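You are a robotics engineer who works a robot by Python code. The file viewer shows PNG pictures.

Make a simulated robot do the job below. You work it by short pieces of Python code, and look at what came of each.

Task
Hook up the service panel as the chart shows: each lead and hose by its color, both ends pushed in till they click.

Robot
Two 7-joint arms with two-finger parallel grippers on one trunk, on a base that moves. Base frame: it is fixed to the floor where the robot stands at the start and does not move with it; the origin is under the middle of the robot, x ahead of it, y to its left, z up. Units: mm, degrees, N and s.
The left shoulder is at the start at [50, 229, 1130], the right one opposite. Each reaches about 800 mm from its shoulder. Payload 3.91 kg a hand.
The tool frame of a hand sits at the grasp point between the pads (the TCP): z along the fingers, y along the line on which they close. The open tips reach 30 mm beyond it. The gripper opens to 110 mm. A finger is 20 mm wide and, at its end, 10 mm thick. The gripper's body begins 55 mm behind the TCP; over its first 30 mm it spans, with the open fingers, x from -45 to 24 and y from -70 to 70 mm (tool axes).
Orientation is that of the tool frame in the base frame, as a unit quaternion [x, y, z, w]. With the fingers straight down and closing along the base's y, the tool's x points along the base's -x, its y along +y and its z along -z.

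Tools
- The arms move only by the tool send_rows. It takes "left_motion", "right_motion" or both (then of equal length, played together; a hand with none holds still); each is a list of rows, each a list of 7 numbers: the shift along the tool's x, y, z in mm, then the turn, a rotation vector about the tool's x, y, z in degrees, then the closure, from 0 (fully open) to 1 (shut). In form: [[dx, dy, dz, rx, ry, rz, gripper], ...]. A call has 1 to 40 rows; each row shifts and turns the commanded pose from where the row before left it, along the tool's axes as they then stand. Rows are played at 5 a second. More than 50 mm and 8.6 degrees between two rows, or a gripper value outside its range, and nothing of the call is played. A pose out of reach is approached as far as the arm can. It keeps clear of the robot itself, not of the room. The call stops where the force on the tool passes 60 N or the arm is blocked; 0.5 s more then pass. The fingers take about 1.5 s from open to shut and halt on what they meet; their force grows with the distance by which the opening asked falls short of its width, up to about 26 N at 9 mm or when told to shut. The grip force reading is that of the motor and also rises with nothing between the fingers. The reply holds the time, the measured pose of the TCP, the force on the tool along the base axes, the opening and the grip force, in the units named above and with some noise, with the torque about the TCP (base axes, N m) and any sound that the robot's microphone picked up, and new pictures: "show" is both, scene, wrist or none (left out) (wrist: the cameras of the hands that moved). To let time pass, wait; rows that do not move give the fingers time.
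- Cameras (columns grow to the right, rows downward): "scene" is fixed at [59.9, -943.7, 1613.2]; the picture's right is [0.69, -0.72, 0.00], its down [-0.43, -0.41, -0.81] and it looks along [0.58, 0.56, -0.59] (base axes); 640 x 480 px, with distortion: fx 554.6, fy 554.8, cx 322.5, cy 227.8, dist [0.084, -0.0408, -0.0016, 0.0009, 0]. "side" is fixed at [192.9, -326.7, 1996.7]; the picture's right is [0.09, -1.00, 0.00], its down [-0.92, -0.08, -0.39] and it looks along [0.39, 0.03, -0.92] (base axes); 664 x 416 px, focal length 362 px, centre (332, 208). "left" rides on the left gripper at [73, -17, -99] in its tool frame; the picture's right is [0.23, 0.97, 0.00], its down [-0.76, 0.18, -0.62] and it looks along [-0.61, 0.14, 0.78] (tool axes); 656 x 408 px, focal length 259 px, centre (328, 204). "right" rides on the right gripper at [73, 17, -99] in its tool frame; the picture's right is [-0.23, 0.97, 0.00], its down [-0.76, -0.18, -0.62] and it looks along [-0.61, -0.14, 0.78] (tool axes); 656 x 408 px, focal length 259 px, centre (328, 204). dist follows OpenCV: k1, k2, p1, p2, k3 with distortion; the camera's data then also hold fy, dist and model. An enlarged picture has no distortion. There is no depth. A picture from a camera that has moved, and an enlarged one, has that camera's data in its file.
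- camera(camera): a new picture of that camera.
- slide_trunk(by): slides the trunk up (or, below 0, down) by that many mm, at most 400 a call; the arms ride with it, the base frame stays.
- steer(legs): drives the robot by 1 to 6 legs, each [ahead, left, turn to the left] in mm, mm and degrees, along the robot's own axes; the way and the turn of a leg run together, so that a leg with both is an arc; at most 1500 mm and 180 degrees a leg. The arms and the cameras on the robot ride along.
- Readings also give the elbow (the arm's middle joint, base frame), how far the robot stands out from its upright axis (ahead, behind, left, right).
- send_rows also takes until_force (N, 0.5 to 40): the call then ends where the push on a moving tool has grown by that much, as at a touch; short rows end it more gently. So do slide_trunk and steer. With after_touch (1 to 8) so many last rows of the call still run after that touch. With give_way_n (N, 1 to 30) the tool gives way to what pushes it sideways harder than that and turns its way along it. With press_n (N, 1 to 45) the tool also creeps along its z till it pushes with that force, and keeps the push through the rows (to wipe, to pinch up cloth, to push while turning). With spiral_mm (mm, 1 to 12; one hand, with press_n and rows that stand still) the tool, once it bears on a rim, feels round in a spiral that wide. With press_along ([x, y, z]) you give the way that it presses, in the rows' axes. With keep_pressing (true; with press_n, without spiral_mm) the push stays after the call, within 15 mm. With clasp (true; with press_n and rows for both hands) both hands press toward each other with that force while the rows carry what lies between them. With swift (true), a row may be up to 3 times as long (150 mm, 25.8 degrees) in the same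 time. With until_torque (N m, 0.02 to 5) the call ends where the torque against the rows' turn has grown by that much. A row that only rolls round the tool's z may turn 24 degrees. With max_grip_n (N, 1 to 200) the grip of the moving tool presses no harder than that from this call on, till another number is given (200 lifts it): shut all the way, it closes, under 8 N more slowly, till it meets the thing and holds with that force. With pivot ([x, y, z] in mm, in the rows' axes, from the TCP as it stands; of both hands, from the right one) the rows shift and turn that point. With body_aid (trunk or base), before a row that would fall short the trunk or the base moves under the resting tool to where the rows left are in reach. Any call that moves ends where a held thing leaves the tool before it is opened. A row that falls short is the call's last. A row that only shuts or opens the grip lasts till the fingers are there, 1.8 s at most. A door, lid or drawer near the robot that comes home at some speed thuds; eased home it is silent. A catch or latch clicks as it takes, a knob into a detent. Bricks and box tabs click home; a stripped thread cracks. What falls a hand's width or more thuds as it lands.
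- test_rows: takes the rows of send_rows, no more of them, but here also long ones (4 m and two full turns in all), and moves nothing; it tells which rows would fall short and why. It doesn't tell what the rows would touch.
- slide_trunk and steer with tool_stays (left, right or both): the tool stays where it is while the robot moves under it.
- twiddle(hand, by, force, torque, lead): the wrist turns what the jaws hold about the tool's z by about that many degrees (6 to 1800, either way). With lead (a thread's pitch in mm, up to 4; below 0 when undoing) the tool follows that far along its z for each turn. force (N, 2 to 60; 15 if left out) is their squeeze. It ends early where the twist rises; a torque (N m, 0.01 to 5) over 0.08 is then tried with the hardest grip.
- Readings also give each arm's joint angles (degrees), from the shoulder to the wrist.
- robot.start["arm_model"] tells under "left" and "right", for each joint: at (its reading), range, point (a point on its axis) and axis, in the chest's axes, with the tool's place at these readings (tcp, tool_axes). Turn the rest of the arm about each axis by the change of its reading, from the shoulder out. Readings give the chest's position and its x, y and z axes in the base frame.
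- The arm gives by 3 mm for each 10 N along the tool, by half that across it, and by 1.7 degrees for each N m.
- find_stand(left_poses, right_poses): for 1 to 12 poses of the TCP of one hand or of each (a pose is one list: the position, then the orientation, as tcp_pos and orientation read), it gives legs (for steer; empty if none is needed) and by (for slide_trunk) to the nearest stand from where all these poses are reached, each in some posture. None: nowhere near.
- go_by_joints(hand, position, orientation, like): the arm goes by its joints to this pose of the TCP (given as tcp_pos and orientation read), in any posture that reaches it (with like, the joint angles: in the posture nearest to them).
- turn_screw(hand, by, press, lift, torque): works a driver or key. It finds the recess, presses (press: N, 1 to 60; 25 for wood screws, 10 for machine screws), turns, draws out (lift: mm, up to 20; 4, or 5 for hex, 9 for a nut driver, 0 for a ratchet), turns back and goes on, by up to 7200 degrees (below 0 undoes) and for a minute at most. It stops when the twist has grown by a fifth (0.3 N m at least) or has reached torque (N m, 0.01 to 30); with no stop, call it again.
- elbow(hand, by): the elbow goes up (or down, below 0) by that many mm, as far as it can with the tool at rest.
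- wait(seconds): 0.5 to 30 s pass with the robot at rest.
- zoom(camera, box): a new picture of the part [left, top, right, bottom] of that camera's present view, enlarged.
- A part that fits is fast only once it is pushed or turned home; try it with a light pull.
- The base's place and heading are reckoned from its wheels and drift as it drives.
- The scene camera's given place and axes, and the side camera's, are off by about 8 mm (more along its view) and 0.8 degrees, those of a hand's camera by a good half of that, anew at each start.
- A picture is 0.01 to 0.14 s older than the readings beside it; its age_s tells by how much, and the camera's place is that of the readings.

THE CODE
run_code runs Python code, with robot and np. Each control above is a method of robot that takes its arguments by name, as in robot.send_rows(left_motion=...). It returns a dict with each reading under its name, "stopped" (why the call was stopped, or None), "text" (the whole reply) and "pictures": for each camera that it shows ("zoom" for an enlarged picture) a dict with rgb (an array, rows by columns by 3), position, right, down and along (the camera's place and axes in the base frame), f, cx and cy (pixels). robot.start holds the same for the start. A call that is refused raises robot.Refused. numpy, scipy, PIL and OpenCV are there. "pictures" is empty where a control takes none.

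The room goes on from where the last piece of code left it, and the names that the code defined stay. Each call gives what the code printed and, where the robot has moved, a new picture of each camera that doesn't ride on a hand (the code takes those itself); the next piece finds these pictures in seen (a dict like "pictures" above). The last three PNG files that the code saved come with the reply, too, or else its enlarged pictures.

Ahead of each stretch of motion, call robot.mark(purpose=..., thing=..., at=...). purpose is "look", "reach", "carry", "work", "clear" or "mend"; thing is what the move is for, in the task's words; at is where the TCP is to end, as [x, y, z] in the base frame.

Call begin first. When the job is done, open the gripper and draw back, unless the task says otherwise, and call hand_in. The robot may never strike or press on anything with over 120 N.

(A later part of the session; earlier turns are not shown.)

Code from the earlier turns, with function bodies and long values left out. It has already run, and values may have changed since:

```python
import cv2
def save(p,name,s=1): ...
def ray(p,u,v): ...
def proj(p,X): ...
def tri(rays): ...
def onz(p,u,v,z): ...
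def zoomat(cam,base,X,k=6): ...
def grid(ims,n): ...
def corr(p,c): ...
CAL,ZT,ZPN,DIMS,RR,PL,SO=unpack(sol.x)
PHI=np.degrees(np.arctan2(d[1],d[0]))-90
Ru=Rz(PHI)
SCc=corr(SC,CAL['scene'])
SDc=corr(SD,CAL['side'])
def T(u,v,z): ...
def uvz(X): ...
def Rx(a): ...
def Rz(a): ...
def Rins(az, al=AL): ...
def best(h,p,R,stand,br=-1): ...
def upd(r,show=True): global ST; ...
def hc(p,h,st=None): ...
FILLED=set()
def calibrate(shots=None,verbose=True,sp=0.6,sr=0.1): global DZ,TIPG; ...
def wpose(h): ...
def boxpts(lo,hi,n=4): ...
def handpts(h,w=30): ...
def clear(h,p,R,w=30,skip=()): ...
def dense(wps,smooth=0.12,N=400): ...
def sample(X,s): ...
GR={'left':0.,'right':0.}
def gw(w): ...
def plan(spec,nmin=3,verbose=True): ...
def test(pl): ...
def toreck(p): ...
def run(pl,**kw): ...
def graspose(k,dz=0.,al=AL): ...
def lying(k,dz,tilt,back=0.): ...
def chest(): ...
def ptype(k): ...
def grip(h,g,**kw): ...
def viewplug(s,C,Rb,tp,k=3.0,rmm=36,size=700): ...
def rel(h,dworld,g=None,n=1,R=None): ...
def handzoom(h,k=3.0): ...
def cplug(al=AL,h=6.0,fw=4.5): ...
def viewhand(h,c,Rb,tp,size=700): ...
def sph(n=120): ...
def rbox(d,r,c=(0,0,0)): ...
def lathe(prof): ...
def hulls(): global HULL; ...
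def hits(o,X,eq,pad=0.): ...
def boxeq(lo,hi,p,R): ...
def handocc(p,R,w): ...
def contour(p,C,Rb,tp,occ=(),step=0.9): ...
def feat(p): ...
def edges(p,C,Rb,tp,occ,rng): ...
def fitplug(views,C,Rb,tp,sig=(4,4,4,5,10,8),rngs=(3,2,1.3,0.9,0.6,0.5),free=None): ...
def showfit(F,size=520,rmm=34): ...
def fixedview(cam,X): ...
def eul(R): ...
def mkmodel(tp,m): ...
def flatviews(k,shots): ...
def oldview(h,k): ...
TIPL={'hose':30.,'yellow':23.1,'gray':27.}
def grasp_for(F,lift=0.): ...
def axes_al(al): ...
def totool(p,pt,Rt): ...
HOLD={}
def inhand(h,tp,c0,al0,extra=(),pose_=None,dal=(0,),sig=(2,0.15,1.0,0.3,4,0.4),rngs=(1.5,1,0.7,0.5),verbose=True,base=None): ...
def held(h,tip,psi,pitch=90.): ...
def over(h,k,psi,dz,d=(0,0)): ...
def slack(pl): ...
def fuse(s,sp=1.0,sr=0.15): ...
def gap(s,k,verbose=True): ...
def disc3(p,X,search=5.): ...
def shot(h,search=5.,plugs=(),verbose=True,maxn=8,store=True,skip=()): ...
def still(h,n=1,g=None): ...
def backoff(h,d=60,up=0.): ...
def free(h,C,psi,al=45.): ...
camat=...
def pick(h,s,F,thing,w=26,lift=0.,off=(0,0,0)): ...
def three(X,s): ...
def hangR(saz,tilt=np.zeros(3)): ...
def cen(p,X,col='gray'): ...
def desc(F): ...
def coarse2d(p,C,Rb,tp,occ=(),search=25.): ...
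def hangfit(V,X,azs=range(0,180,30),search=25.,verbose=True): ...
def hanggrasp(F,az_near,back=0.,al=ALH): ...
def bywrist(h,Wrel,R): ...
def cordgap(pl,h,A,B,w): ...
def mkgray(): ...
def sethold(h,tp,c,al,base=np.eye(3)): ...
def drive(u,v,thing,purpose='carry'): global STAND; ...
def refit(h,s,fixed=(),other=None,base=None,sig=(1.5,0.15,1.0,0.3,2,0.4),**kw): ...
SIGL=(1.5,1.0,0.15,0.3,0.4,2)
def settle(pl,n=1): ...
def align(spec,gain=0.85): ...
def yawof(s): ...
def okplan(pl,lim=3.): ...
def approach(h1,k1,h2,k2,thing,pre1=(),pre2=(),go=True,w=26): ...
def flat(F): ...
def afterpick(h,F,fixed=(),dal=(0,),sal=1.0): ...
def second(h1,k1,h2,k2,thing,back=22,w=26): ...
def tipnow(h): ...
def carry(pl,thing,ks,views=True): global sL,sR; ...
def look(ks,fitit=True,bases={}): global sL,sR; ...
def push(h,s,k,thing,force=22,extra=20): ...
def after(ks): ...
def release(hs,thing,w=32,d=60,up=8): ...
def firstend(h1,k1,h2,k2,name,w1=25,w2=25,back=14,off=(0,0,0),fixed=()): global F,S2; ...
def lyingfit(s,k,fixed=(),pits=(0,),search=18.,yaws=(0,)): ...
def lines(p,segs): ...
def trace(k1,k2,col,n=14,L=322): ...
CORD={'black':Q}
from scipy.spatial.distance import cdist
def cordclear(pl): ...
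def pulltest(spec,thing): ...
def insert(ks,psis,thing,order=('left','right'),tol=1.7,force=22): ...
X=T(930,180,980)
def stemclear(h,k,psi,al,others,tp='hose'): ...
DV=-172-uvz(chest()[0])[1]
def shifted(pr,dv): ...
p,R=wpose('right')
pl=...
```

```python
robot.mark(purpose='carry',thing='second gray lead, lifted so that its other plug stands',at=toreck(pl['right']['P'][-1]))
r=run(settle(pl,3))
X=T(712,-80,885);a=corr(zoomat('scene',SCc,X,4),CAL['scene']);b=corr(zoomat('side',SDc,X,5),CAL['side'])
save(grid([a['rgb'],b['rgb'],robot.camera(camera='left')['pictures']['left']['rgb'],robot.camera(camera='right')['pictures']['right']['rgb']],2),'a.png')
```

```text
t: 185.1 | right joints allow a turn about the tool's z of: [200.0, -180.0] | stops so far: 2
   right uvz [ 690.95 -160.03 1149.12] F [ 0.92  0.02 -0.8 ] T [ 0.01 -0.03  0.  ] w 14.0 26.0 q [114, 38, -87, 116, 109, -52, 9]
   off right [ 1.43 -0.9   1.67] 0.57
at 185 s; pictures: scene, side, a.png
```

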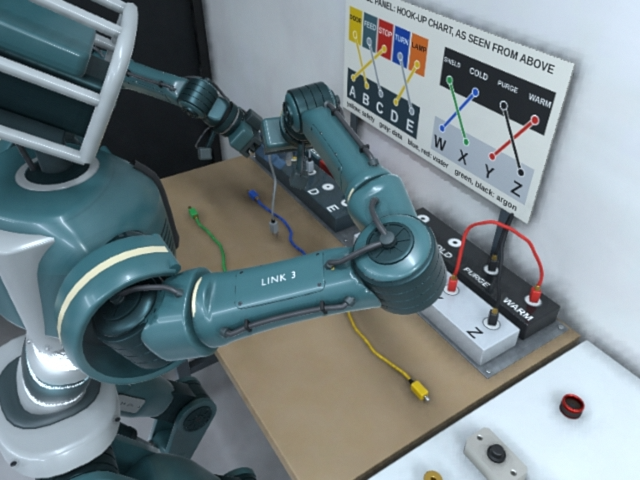

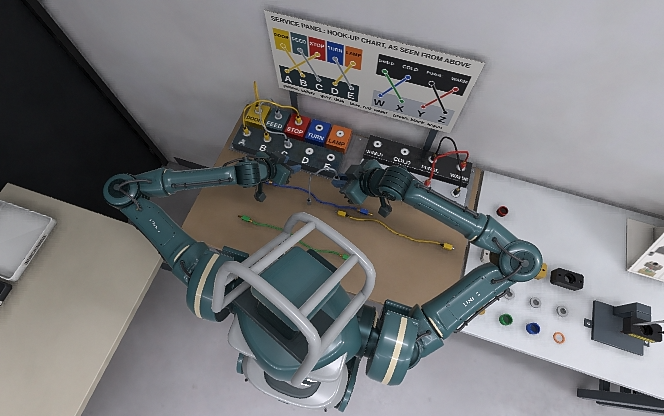

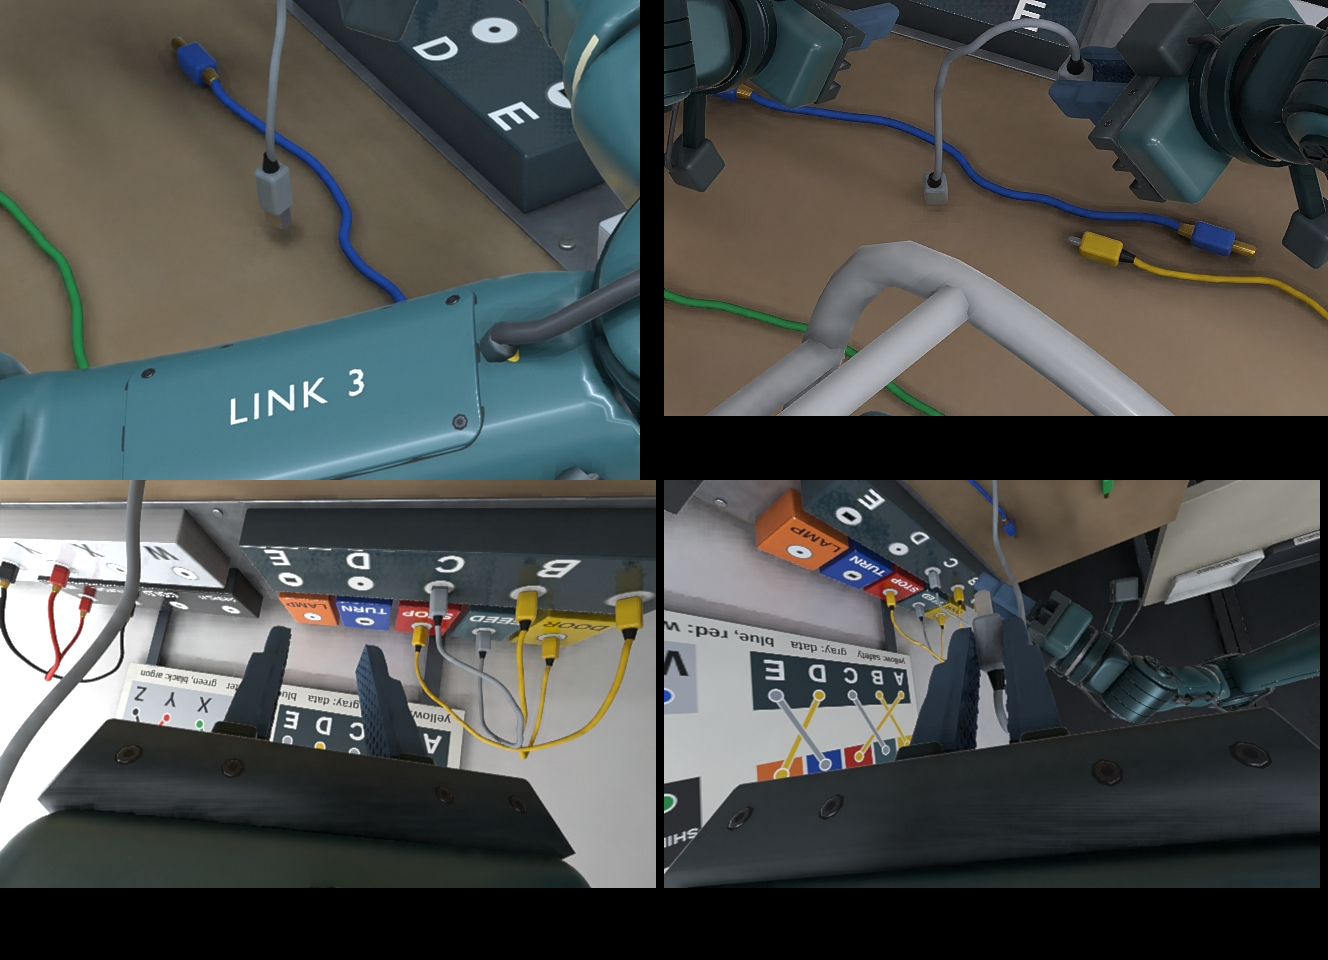

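```python
X,e=tri([ray(a,273,190),ray(b,936-664,190)]);print(uvz(X),e)
VV=[]
for i in range(2):
    VV.append([(fixedview('scene',X),[],0.8,0.5),(fixedview('side',X),[],0.8,0.5)])
    if i==0: r=upd(robot.wait(seconds=0.7),False);print(r['t'])
Fh=[hangfit(V,X,search=14) for V in VV]
save(grid(showfit(Fh[0],450)+showfit(Fh[1],450),2),'a.png')
```

```text
[707.06 -39.66 895.04] [0.41341206910769773, 0.4134120691076296]
187.8
Traceback (most recent call last):
  File "code86", line 7, in <module>
    Fh=[hangfit(V,X,search=14) for V in VV]
        ~~~~~~~^^^^^^^^^^^^^^^
  File "code50", line 15, in hangfit
    return max(best,key=lambda F:sum(F['score']))
ValueError: max() iterable argument is empty
at 188 s; pictures: scene, side, 1316_zoom.png, 1318_zoom.png, 1319_zoom.png
```

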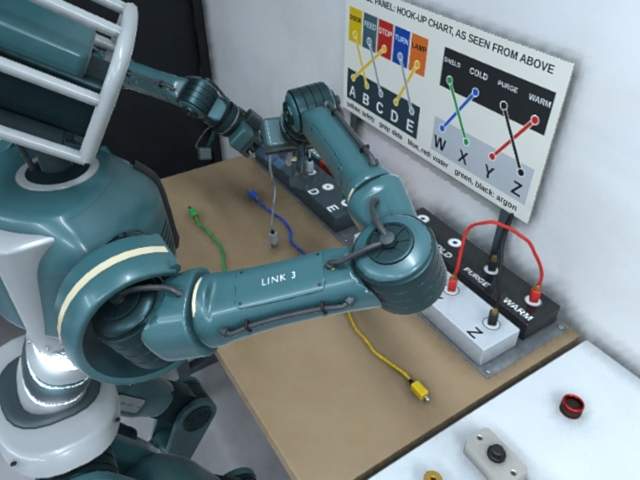

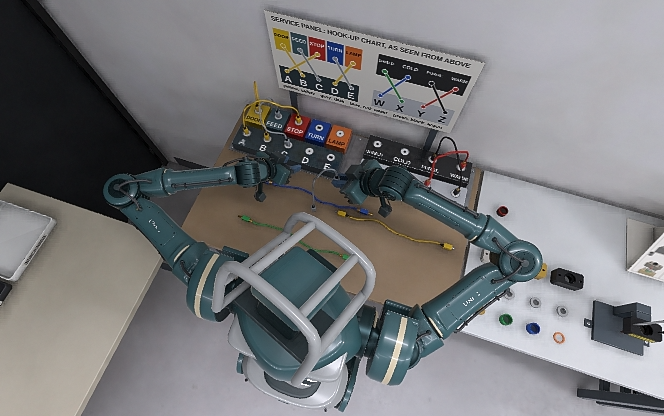

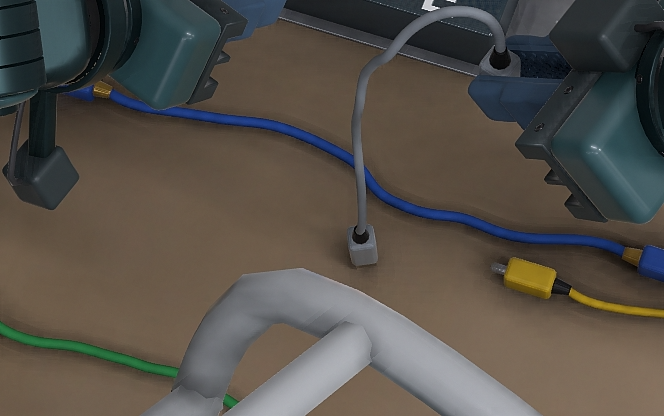

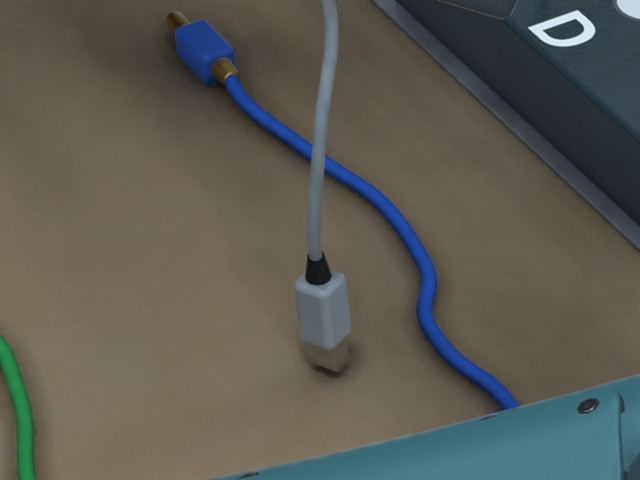

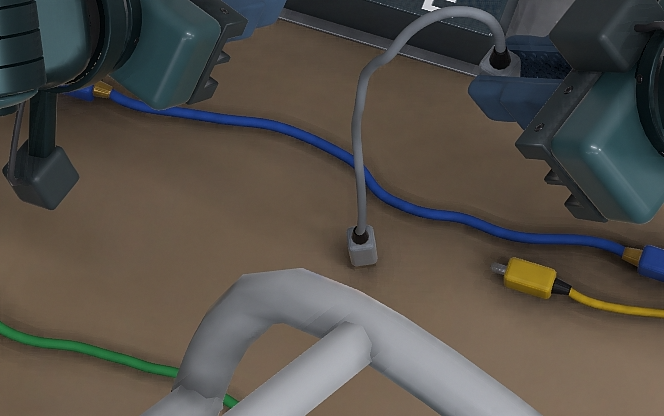

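```python
X,e=tri([ray(VV[1][0][0],324,312),ray(VV[1][1][0],362,246)]);print(uvz(X),e)
V=[(fixedview('scene',X),[],0.8,0.5),(fixedview('side',X),[],0.8,0.5)]
F1=hangfit(VV[0],X,search=8,verbose=False);F2=hangfit(VV[1],X,search=8,verbose=False);print(*desc(F1));print(*desc(F2))
FHg=hangfit(V,X,search=8)
save(grid(showfit(FHg,500),2),'a.png')
```

```text
[696.65 -60.35 880.17] [0.05742408891763812, 0.0574240889174785]
C [696.33 -60.69 883.2 ] axis [ 0.05 -0.01 -1.  ] s az 27.1 [0.85, 0.96] [ 0.02  0.04 -0.03 -0.02]
C [696.02 -60.52 882.91] axis [ 0.05 -0.01 -1.  ] s az 27.2 [0.85, 0.96] [-0.    0.04 -0.03 -0.04]
0 C [696.   -60.51 883.04] axis [ 0.05 -0.01 -1.  ] s az 23.9 [0.84, 0.95] [ 0.04  0.03 -0.05 -0.  ]
30 C [695.96 -60.55 883.04] axis [ 0.05 -0.01 -1.  ] s az 25.3 [0.85, 0.95] [ 0.04  0.04 -0.06 -0.01]
60 C [695.94 -60.59 883.  ] axis [ 0.05 -0.   -1.  ] s az 27.4 [0.85, 0.95] [ 0.05  0.04 -0.06 -0.01]
90 C [695.95 -60.57 883.02] axis [ 0.05 -0.01 -1.  ] s az 113.0 [0.82, 0.84] [ 0.09 -0.04 -0.06  0.08]
120 C [695.91 -60.65 883.17] axis [ 0.05 -0.01 -1.  ] s az 114.8 [0.81, 0.84] [ 0.1   0.01 -0.08  0.04]
150 C [695.81 -60.7  883.28] axis [ 0.05 -0.   -1.  ] s az 117.3 [0.81, 0.85] [ 0.14  0.03 -0.12  0.05]
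at 188 s; pictures: a.png
```

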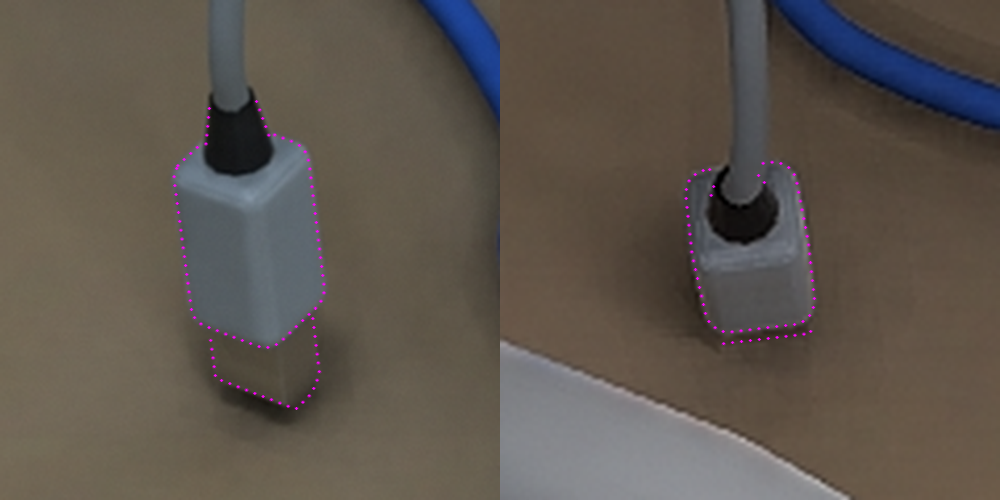

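```python
CH_=np.array([0,0,27.0])
start=wpose('left');c,Rc=chest();Sh=c+Rc@[50,229,0];cordA,cordB=FHg['C'],T(700,-62,1150)
Hp=np.concatenate([v for k,v in handpts('left',40).items() if k!='fing']+[boxpts([-10,20,-55],[10,34,30],4),boxpts([-10,-34,-55],[10,-20,30],4)]);Ln=np.linspace(cordA,cordB,40)
def mk(x): return [(T(*x[0:3]),Rins(PHI+x[3],x[4])),(T(*x[5:8]),Rins(PHI+x[8],x[9])),hanggrasp(FHg,207,38)]
def score(x):
    X,cost=dense([start]+mk(x),N=120);P,R=sample(X,np.linspace(0,1,22));W=P-190*R[:,:,2]
    g=min(cdist(p+Hp@r.T,Ln).min() for p,r in zip(P,R));wd=np.linalg.norm(W-Sh,axis=1).min();fr=((W-c)@Rc)[:,0].min()
    return min(g,22)+0.7*min(wd-250,0)+0.5*min(fr-215,0)-0.6*cost,g,wd,fr,cost
rng=np.random.default_rng(0);x=np.array([700,25,985,190,35,650,-50,950,210,36.]);b=score(x)
for i in range(700):
    y=x+rng.normal(size=10)*np.array([8,8,8,5,3]*2)*rng.choice([0.4,1]);y[[2,7]]=np.maximum(y[[2,7]],925);s=score(y)
    if s[0]>b[0]: x,b=y,s
print(x,b)
pl=plan({'left':dict(wps=mk(x),g=gw(40))});print(cordgap(pl,'left',cordA,cordB,40))
t=test({'left':dict(rows=pl['left']['rows']+[[0,0,38,0,0,0,gw(40)]])})
```

```text
[652.81  -4.43 994.82 186.1   18.78 630.92 -75.22 947.69 198.86  24.51] (np.float64(16.194433859338247), np.float64(22.24707364801314), np.float64(249.99801125501617), np.float64(232.0040399406966), np.float64(9.67362336528845))
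left 12 rows; least clearance {'body': ('table', 97.7), 'wrist': ('table', 126.2), 'cam': ('table', 72.8), 'fing': ('table', 47.4)}
[53, 49, 40, 30, 25, 27, 22, 26, 33, 35, 30, 26, 25]
every row is in reach
at 188 s; pictures: scene, side
```

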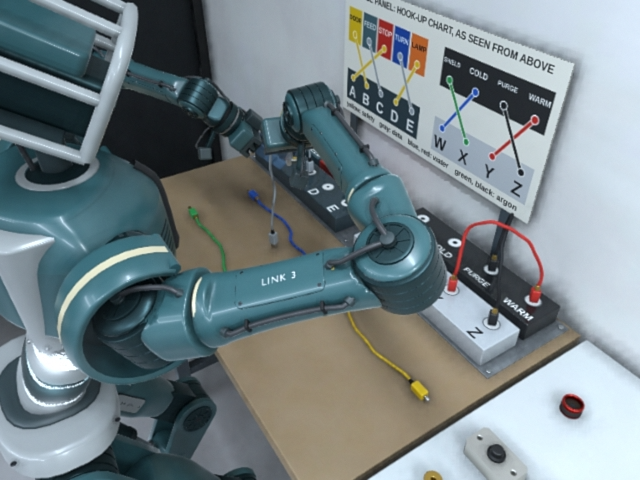

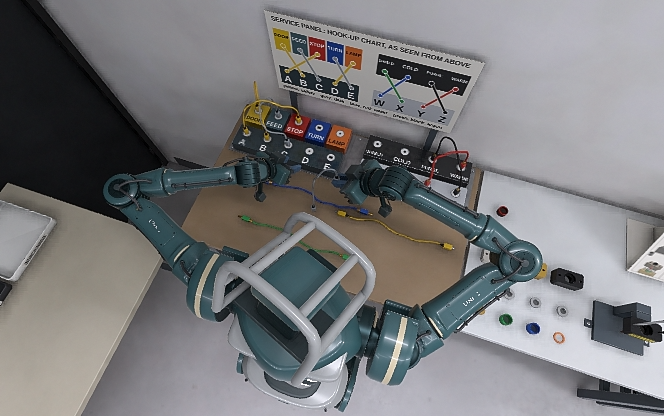

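```python
import inspect
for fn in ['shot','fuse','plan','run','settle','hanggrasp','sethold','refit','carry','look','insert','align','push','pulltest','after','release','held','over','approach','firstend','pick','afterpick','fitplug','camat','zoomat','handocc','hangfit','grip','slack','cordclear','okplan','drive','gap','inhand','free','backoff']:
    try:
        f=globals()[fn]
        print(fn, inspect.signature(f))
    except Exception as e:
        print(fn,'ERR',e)
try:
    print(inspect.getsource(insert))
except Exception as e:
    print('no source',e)
print(FHg['C'],FHg['R'])
print({h:(type(v),len(v)) for h,v in pl.items()} if isinstance(pl,dict) else type(pl))
print(wpose('left'),wpose('right'))
```

```text
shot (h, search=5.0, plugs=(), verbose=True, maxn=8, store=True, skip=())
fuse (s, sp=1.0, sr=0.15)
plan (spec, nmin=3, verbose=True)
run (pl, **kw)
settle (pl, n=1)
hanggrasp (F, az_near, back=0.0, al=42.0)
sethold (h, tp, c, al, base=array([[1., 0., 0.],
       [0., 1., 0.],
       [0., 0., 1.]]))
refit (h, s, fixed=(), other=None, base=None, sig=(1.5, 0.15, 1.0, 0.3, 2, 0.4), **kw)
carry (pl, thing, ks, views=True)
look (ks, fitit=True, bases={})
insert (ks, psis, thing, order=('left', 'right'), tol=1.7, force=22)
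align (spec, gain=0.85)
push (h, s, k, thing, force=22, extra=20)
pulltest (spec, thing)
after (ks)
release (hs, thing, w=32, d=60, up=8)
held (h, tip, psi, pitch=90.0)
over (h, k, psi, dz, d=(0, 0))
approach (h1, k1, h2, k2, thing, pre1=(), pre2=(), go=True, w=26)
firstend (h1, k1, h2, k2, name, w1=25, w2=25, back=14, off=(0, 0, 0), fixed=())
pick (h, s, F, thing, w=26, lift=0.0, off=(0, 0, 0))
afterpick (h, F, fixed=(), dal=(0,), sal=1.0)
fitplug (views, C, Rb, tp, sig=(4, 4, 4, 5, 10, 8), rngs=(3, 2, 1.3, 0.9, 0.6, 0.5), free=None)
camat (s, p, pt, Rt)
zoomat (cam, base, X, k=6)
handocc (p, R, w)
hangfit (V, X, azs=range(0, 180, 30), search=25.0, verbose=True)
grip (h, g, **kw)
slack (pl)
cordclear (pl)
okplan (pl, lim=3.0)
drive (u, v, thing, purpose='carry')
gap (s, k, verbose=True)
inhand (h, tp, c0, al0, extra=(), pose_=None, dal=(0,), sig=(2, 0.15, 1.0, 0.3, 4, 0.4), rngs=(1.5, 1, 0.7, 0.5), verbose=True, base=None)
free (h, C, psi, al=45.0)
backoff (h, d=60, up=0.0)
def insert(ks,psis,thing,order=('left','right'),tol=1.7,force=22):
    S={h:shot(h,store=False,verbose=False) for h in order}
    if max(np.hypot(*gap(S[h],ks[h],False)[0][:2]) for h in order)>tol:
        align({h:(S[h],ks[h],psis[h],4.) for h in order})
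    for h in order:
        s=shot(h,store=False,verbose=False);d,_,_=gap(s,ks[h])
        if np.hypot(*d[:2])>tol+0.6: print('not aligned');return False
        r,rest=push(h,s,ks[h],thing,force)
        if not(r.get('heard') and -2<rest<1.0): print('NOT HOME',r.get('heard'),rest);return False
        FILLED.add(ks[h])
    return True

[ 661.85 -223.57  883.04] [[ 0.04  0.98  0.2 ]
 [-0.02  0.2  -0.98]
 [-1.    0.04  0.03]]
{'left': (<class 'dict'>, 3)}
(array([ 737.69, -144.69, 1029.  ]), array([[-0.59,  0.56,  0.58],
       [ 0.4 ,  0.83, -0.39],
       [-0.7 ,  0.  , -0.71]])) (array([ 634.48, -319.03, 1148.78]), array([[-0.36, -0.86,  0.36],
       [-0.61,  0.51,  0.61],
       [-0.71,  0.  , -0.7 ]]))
at 188 s; pictures: none, as the robot has not moved
```

```python
pl=plan({'left':dict(wps=mk(x),g=gw(40))})
if okplan(pl):
    robot.mark(purpose='reach',thing='hanging plug of the second gray lead',at=toreck(hanggrasp(FHg,207)[0]))
    run(settle(pl))
    sL=shot('left');pt,Rt=fuse(sL)
    F=fitplug([(camat(sL,zoomat('left',hc(sL['base'],'left'),FHg['C'],2.8),pt,Rt),handocc(pt,Rt,40),1,0)],FHg['C'],FHg['R'],'gray',sig=(1.5,1.5,1.5,3,1.5,1.5))
    print(*desc(F));print(*desc(FHg))
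    save(grid(showfit(F,640,42)+[sL['base']['rgb']],2),'a.png')
```

```text
left 12 rows; least clearance {'body': ('table', 97.7), 'wrist': ('table', 126.2), 'cam': ('table', 72.8), 'fing': ('table', 47.4)}
every row is in reach
t: 190.5 | left joints allow a turn about the tool's z of: [310.0, -30.0] | stops so far: 2
   left uvz [655.31 -78.15 929.42] F [ 0.44 -0.1  -0.2 ] T [0.05 0.   0.  ] w 40.0 0.1 q [104, 14, -116, 135, 58, -101, 149]
   off left [-0.15  0.85 -0.66] 0.26
left  
C [695.39 -60.32 882.62] axis [ 0.08  0.   -1.  ] s az 24.7 [0.89] [0. 0.]
C [695.96 -60.55 883.04] axis [ 0.05 -0.01 -1.  ] s az 25.3 [0.85, 0.95] [ 0.04  0.04 -0.06 -0.01]
at 191 s; pictures: scene, side, a.png
```

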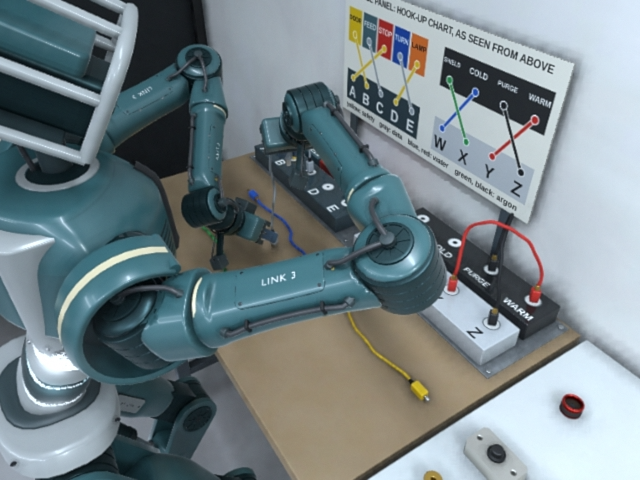

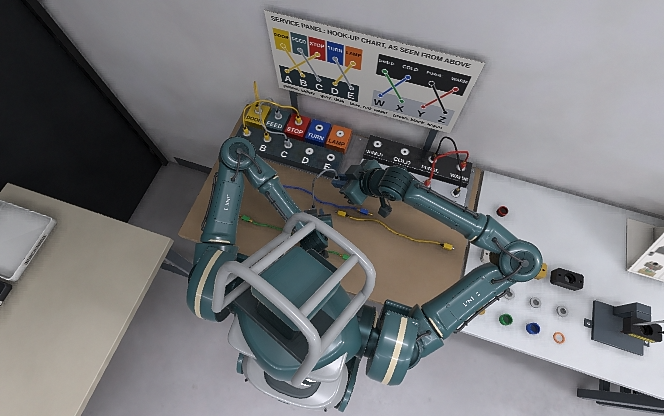

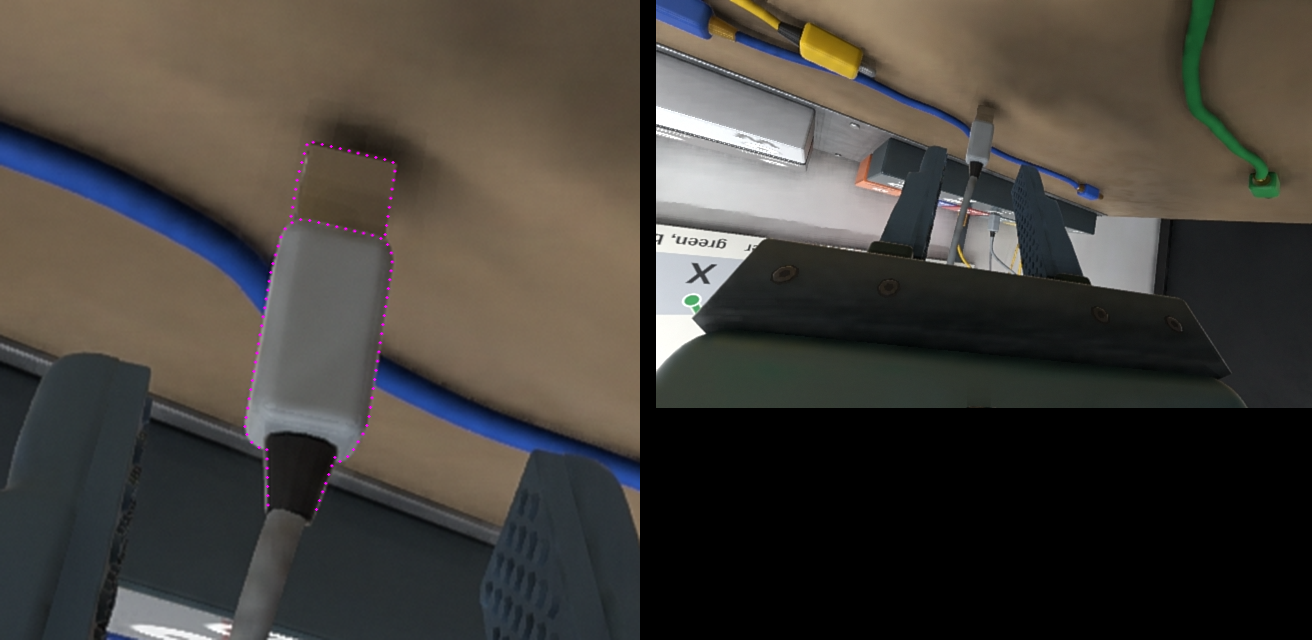

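```python
p,R=hanggrasp(F,207);print(clear('left',p,R,34),TIPL,SIGL)
FHg2=F
pl=plan({'left':dict(start=(pt,Rt),wps=[(p,R)],g=gw(34),n=4)},verbose=False)
robot.mark(purpose='reach',thing='hanging plug of the second gray lead',at=toreck(p))
r=run(settle(pl),until_force=6)
if r['stopped'] is None:
    grip('left',1.0)
    sL=shot('left',store=False);sR=shot('right',store=False);pt,Rt=fuse(sL)
    a=Rt.T@F['R'][:,0];c=Rt.T@(F['C']-pt);al=np.degrees(np.arctan2(a[0],a[2]));print('expected',c,al)
    c[1]=0;sethold('left','gray',c,al,Rx(90))
    Fh=refit('left',sL,other=sR,base=Rx(90),sig=SIGL)
    save(grid(showfit(Fh,640,42)+[sL['base']['rgb'],sR['base']['rgb']],2),'a.png')
```

```text
{'body': ('table', 67.5), 'wrist': ('table', 94.3), 'cam': ('table', 40.2), 'fing': ('table', 19.6)} {'hose': 30.0, 'yellow': 23.1, 'gray': 27.0} (1.5, 1.0, 0.15, 0.3, 0.4, 2)
t: 192.5 | left joints allow a turn about the tool's z of: [210.0, -40.0] | stops so far: 2
   left uvz [679.23 -67.24 903.82] F [-0.34 -0.29  0.1 ] T [ 0.02 -0.    0.  ] w 33.7 0.0 q [103, 15, -122, 132, 51, -97, 147]
   off left [1.18 0.43 2.35] 0.41
t: 193.2 | left joints allow a turn about the tool's z of: [210.0, -40.0] | stops so far: 2
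   left uvz [679.35 -67.31 904.02] F [ 0.38 -0.73  0.  ] T [-0.02 -0.01  0.02] w 14.3 26.3 q [103, 15, -122, 132, 51, -97, 147]
left  
right E:1.005/1.0 D:1.005/1.0 LAMP:1.001/1.0 C:1.007/0.7 TURN:1.003/1.0 STOP:1.004/0.8 B:1.006/0.7 FEED:1.006/0.7 
expected [ 2.01  0.27 28.19] 41.606262196456065
left c [ 4.32  0.11 28.31] alpha 42.6 ay -0.007 tip [22.61 -0.09 48.17] sd [0.33 0.12 0.21] shift [ 0.11 -0.    0.    0.  ] [0.8, 0]
at 193 s; pictures: scene, side, a.png
```

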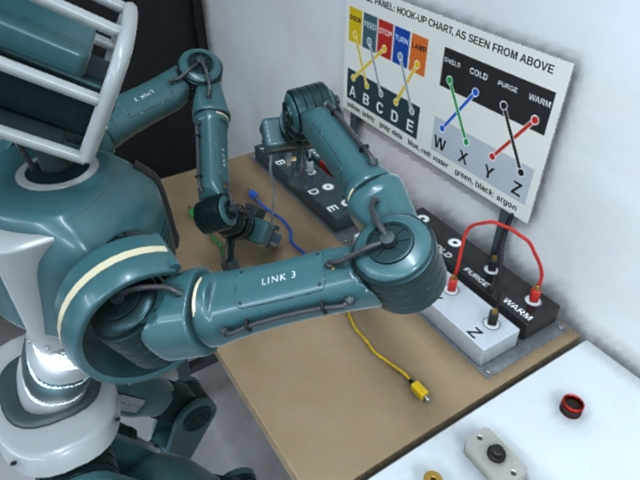

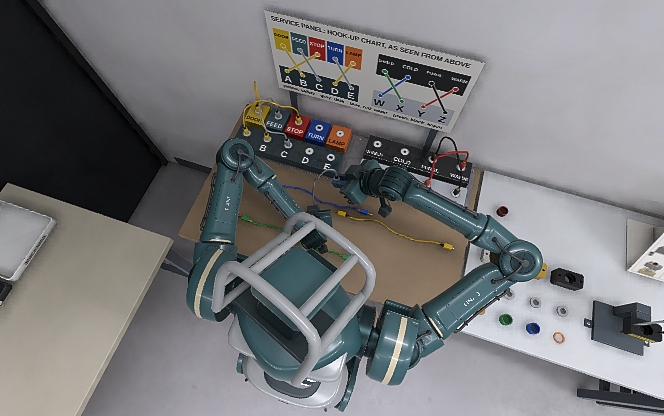

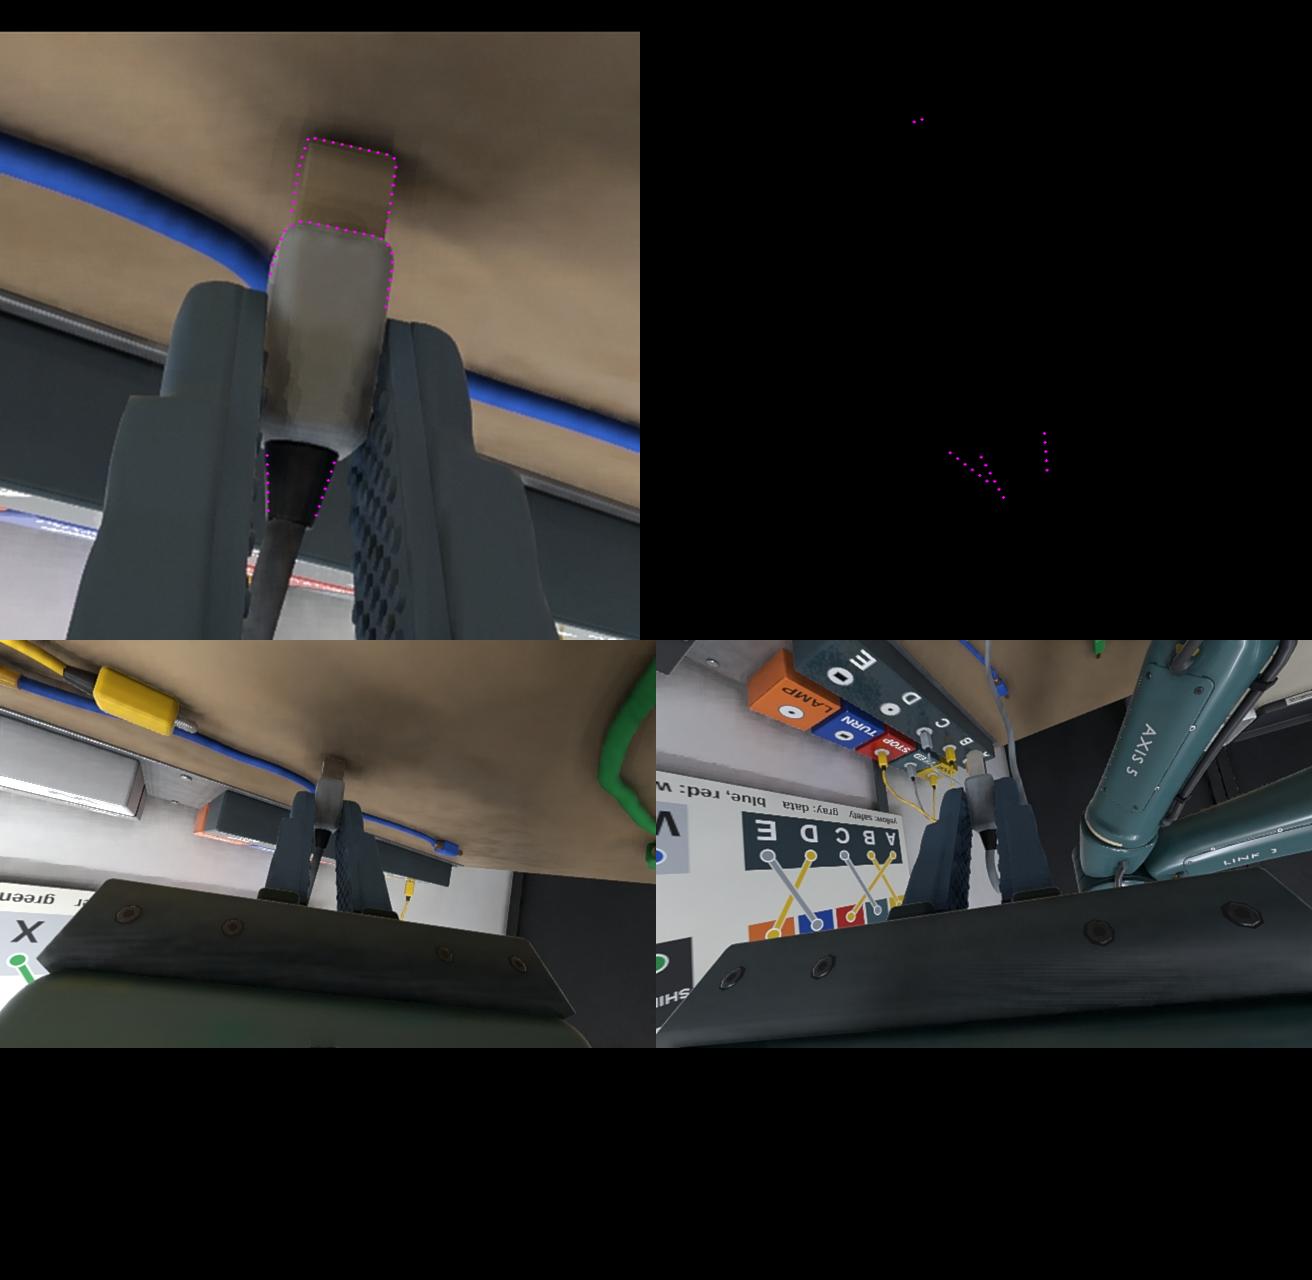

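```python
print(tipnow('left'),tipnow('right'),CORD.keys(),FILLED)
pl=plan({'left':dict(wps=[held('left',T(745,-45,925),-20),held('left',T(900,10,945),-3),held('left',T(990,25,932),0),over('left','TURN',0,9)]),
         'right':dict(wps=[held('right',T(800,-150,1070),78),held('right',T(955,-140,985),85)])})
slack(pl);cordclear(pl);print(okplan(pl))
```

```text
[696.56 -61.37 854.1 ] [ 697.48 -138.29 1103.28] dict_keys(['black', 'gray1', 'yellow1', 'red']) {'C', 'Z', 'A', 'PURGE', 'Y', 'WARM', 'STOP', 'B', 'DOOR', 'FEED'}
left 11 rows; least clearance {'body': ('C', 51.4), 'wrist': ('C', 89.4), 'cam': ('table', 52.7), 'fing': ('chart', 29.1)}
right 11 rows; least clearance {'body': ('chart', 32.2), 'wrist': ('chart', 50.0), 'cam': ('chart', 93.7), 'fing': ('chart', 71.7)}
hand gap 56
cable needed [338, 327, 296, 257, 240, 231, 224, 220, 220, 222, 226, 228] pin clearance [1, 9, 34, 66, 66, 41, 41, 46, 42, 36, 19, 9]
left cords {'gray1': (50, 11)}
right cords {}
every row is in reach
True
at 193 s; pictures: scene, side
```

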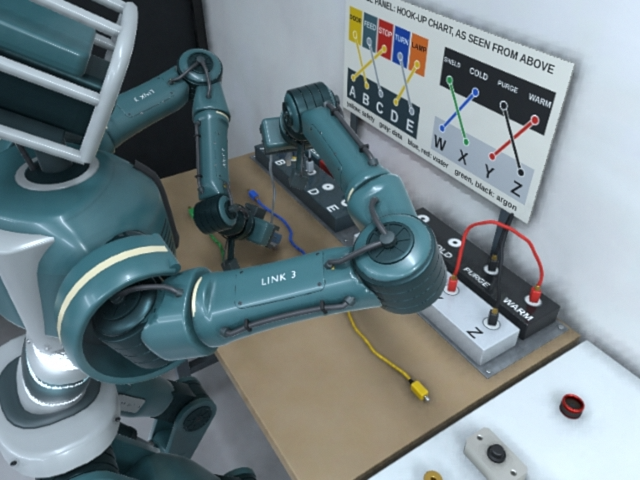

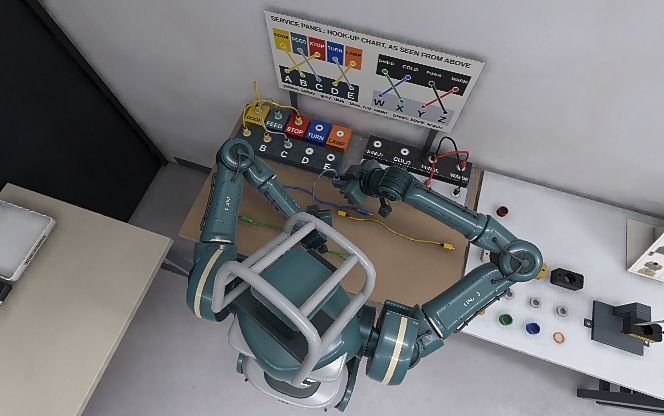

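```python
KS={'left':'TURN','right':'E'}
robot.mark(purpose='carry',thing='second gray lead to TURN',at=toreck(pl['left']['P'][-1]));run(settle(pl,2))
sL=shot('left');sR=shot('right');calibrate(verbose=False)
Fh=refit('left',sL,other=sR,base=Rx(90),sig=SIGL);gap(sL,'TURN')
X=SO['TURN']+[0,0,70]
save(grid(showfit(Fh,640,42)+[sL['base']['rgb'],sR['base']['rgb']],2),'a.png')
save(grid([zoomat('scene',SCc,X,3.5)['rgb'],zoomat('side',SDc,X,4)['rgb']],2),'b.png')
```

```text
t: 195.9 | left joints allow a turn about the tool's z of: [240.0, -120.0] | right joints allow a turn about the tool's z of: [240.0, -110.0] | stops so far: 2
   left uvz [983.37  25.82 956.82] F [-0.09  0.8  -0.3 ] T [-0.   -0.04  0.05] w 14.2 26.7 q [103, 29, -120, 76, 67, -43, 64]
   right uvz [ 950.47 -163.16 1029.02] F [0.1  0.44 0.9 ] T [-0.01 -0.01  0.02] w 14.0 26.3 q [91, 6, -82, 33, 123, -72, -63]
   off left [ 1.48  1.37 -1.35] 0.73
   off right [-2.22 -1.9  -1.93] 0.23
left TURN:1.000/0.9 LAMP:1.000/1.0 STOP:1.006/0.7 FEED:1.011/0.7 
right E:1.014/1.0 LAMP:1.009/1.0 D:1.012/1.0 C:1.011/0.7 
left c [ 4.8   0.09 27.83] alpha 39.4 ay 0.002 tip [21.93  0.15 48.7 ] sd [0.24 0.11 0.19] shift [ 0.08  0.02  0.11 -0.03] [0.9, 0.42]
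left TURN tip-socket [2.62 1.64 7.44] axis [3.89 0.25] seen
at 196 s; pictures: scene, side, a.png, b.png
```

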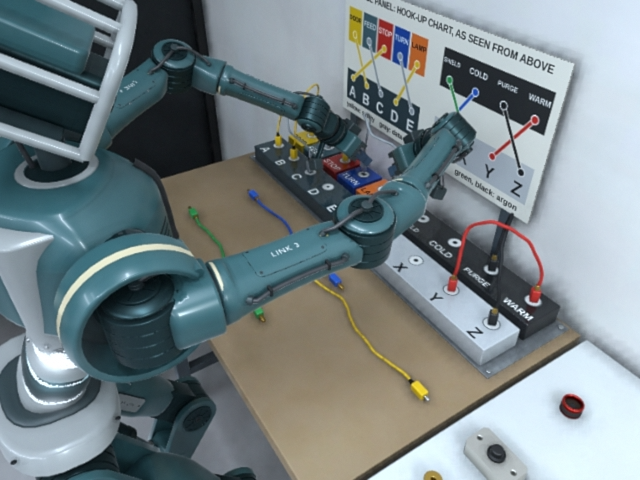

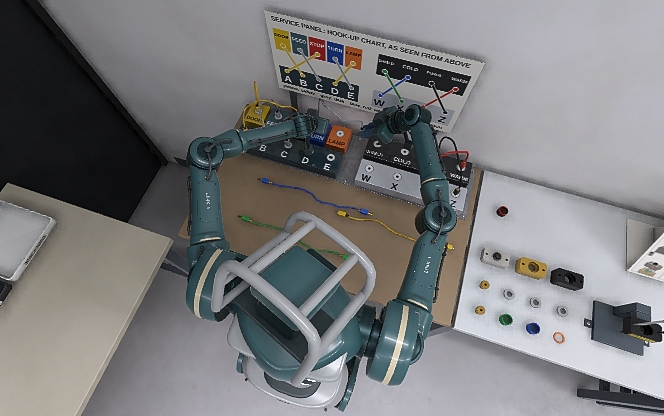

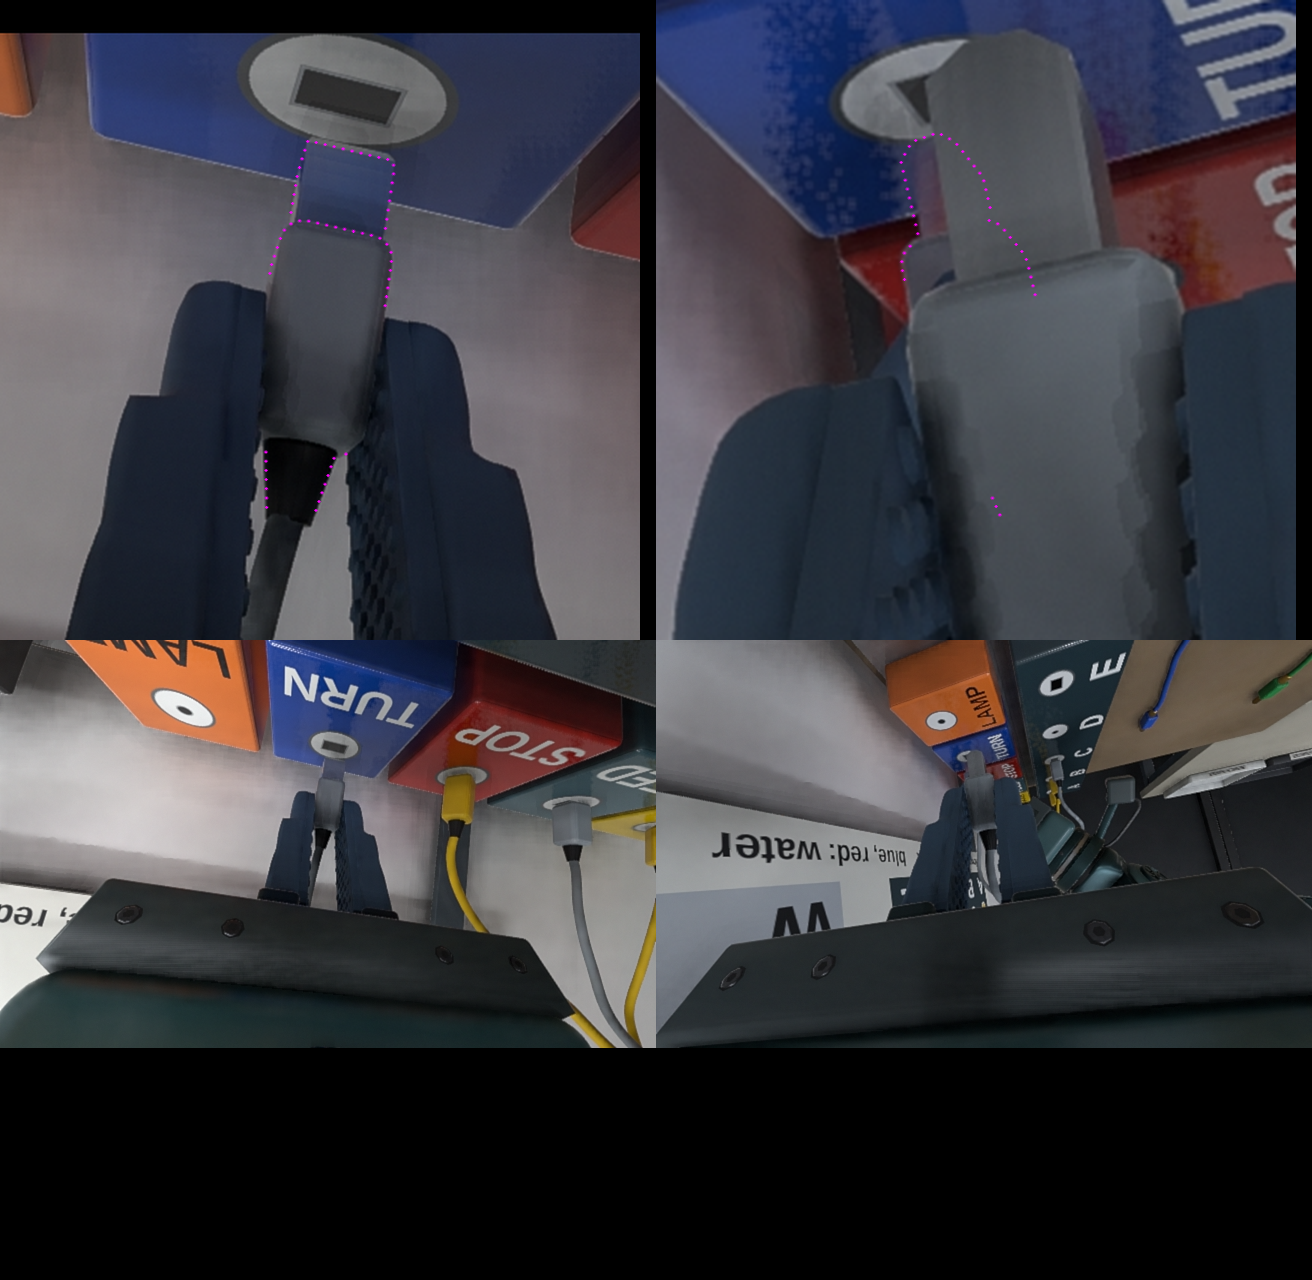

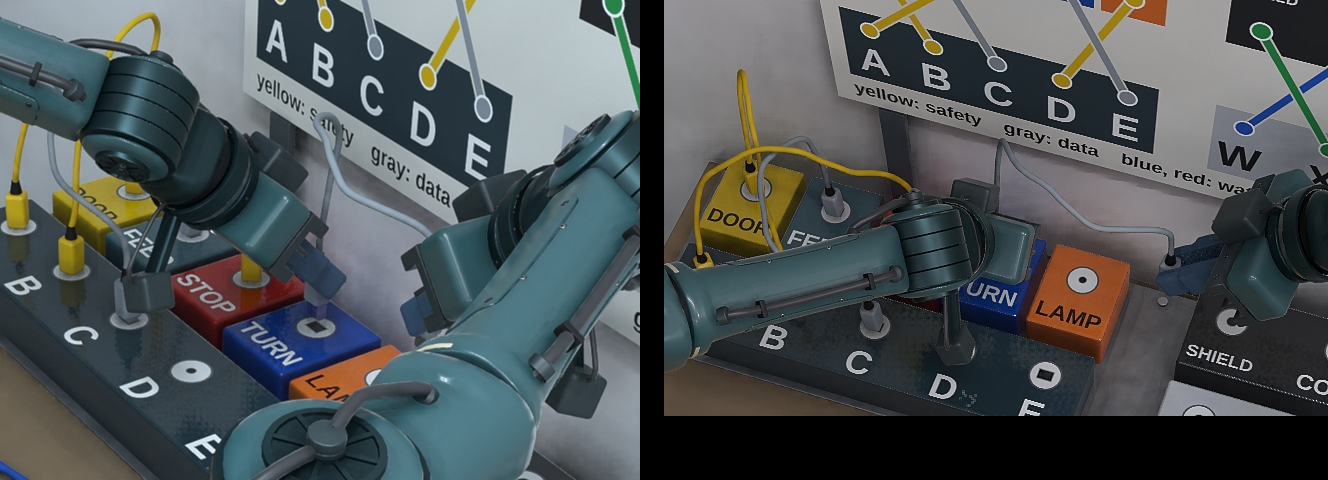

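```python
H0=dict(HOLD['left'])
res=[]
for al0 in (39.5,41.5,43.5):
    sethold('left','gray',[4.4,0,28.2],al0,Rx(90))
    Fh=refit('left',sL,fixed=['scene'],base=Rx(90),sig=SIGL);res.append(Fh)
sethold('left','gray',[4.4,0,28.2],41.5,Rx(90));F1=refit('left',sL,base=Rx(90),sig=SIGL)
HOLD['left']=res[1];gap(sL,'TURN')
# slot outline check
pt,Rt=fuse(sL);pz=camat(sL,zoomat('left',hc(sL['base'],'left'),SO['TURN'],6),pt,Rt)
uu,vv=np.meshgrid(np.arange(-16,16,0.06),np.arange(-16,16,0.06),indexing='ij')
Xs=SO['TURN']+(-uu[...,None])*T(1,0,0)+(-vv[...,None])*T(0,1,0)
uv=proj(pz,Xs.reshape(-1,3)).reshape(*uu.shape,2).astype(np.float32)
im=cv2.remap(pz['rgb'],uv[...,0],uv[...,1],cv2.INTER_CUBIC)
c0=int(16/0.06);im=im.copy();im[c0,:]=(255,0,255);im[:,c0]=(255,0,255)
save(grid(showfit(res[1],534,42)+[im],3),'a.png')
```

```text
left c [ 4.93  0.08 27.54] alpha 39.1 ay 0.003 tip [21.97  0.15 48.49] sd [0.31 0.12 0.19] shift [ 0.06  0.03 -0.64  0.31] [0.9, 0.97]
left c [ 4.91  0.08 27.56] alpha 39.4 ay 0.002 tip [22.05  0.14 48.41] sd [0.3  0.12 0.19] shift [ 0.06  0.03 -0.64  0.3 ] [0.9, 0.97]
left c [ 4.81  0.09 27.65] alpha 39.9 ay 0.002 tip [22.12  0.13 48.37] sd [0.28 0.12 0.19] shift [ 0.07  0.04 -0.65  0.38] [0.89, 0.97]
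left c [ 4.85  0.08 27.77] alpha 39.0 ay 0.003 tip [21.84  0.16 48.75] sd [0.33 0.12 0.19] shift [0.08 0.02] [0.9]
left TURN tip-socket [2.33 1.63 7.56] axis [3.85 0.25] seen
at 196 s; pictures: a.png
```

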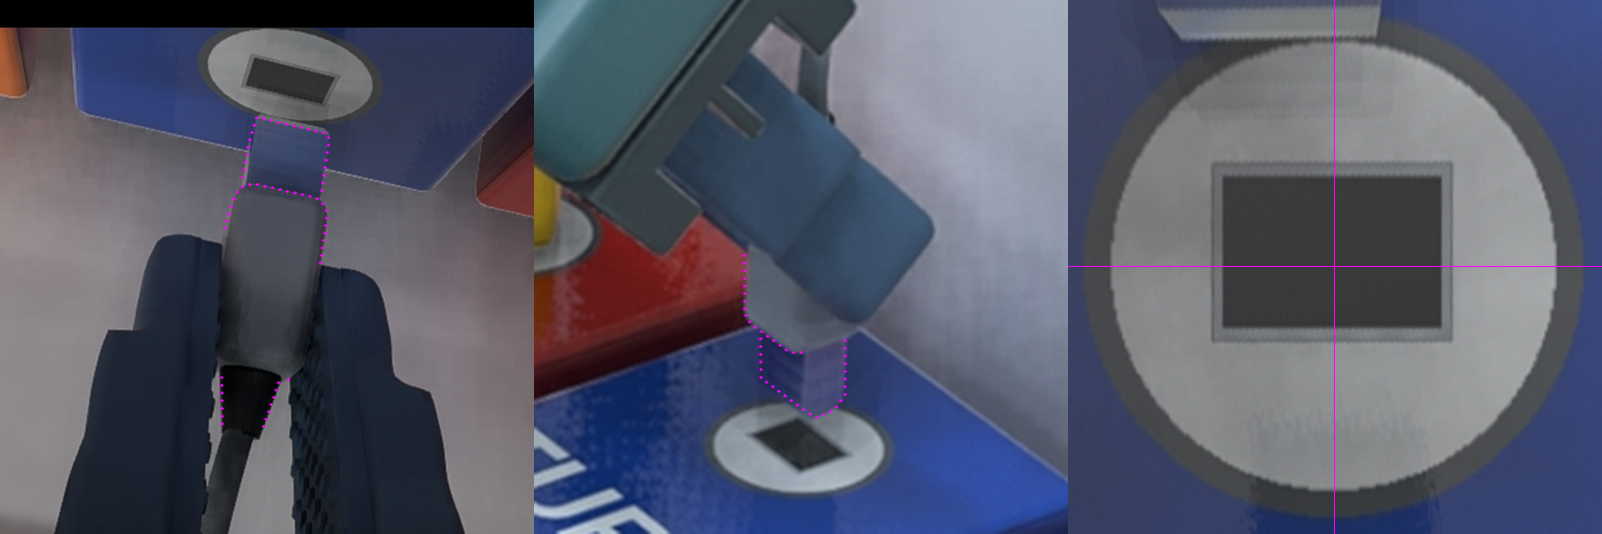

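```python
HOLD['left']=res[2]
robot.mark(purpose='carry',thing='second gray lead to TURN',at=toreck(over('left','TURN',0,4)[0]))
align({'left':(sL,'TURN',0,4.)})
s=shot('left',store=False,verbose=False);d,_,_=gap(s,'TURN')
if np.hypot(*d[:2])<0.9:
    r,rest=push('left',s,'TURN','second gray lead');print(r.get('heard'),rest)
X=SO['TURN']+[0,0,30]
save(grid([handzoom('left',2.5)['rgb'],zoomat('scene',SCc,X,6)['rgb']],2),'a.png')
```

```text
t: 197.6 | left joints allow a turn about the tool's z of: [230.0, -120.0] | stops so far: 2
   left uvz [983.52  23.9  954.26] F [-0.02  0.51  0.3 ] T [-0.03  0.   -0.02] w 14.2 26.1 q [103, 28, -119, 73, 74, -44, 58]
left TURN tip-socket [ 0.06 -0.5   4.77] axis [-0.01  0.24] seen
t: 200.1 | left joints allow a turn about the tool's z of: [240.0, -120.0] | heard: snap | stops so far: 2 | stopped in row 9 (left hand): the force on the tool changed by as much as was asked; the commanded pose now lies on the row's line, as far along as the tool got
   left uvz [982.98  25.31 936.56] F [-3.35 -0.2   4.8 ] T [0.04 0.02 0.  ] w 14.2 26.1 q [102, 28, -122, 74, 70, -41, 62]
left TURN tip-socket [  0.67   0.14 -13.07] axis [ 1.7  -0.04] seen
snap -0.06646801707336181
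at 200 s; pictures: scene, side, a.png
```

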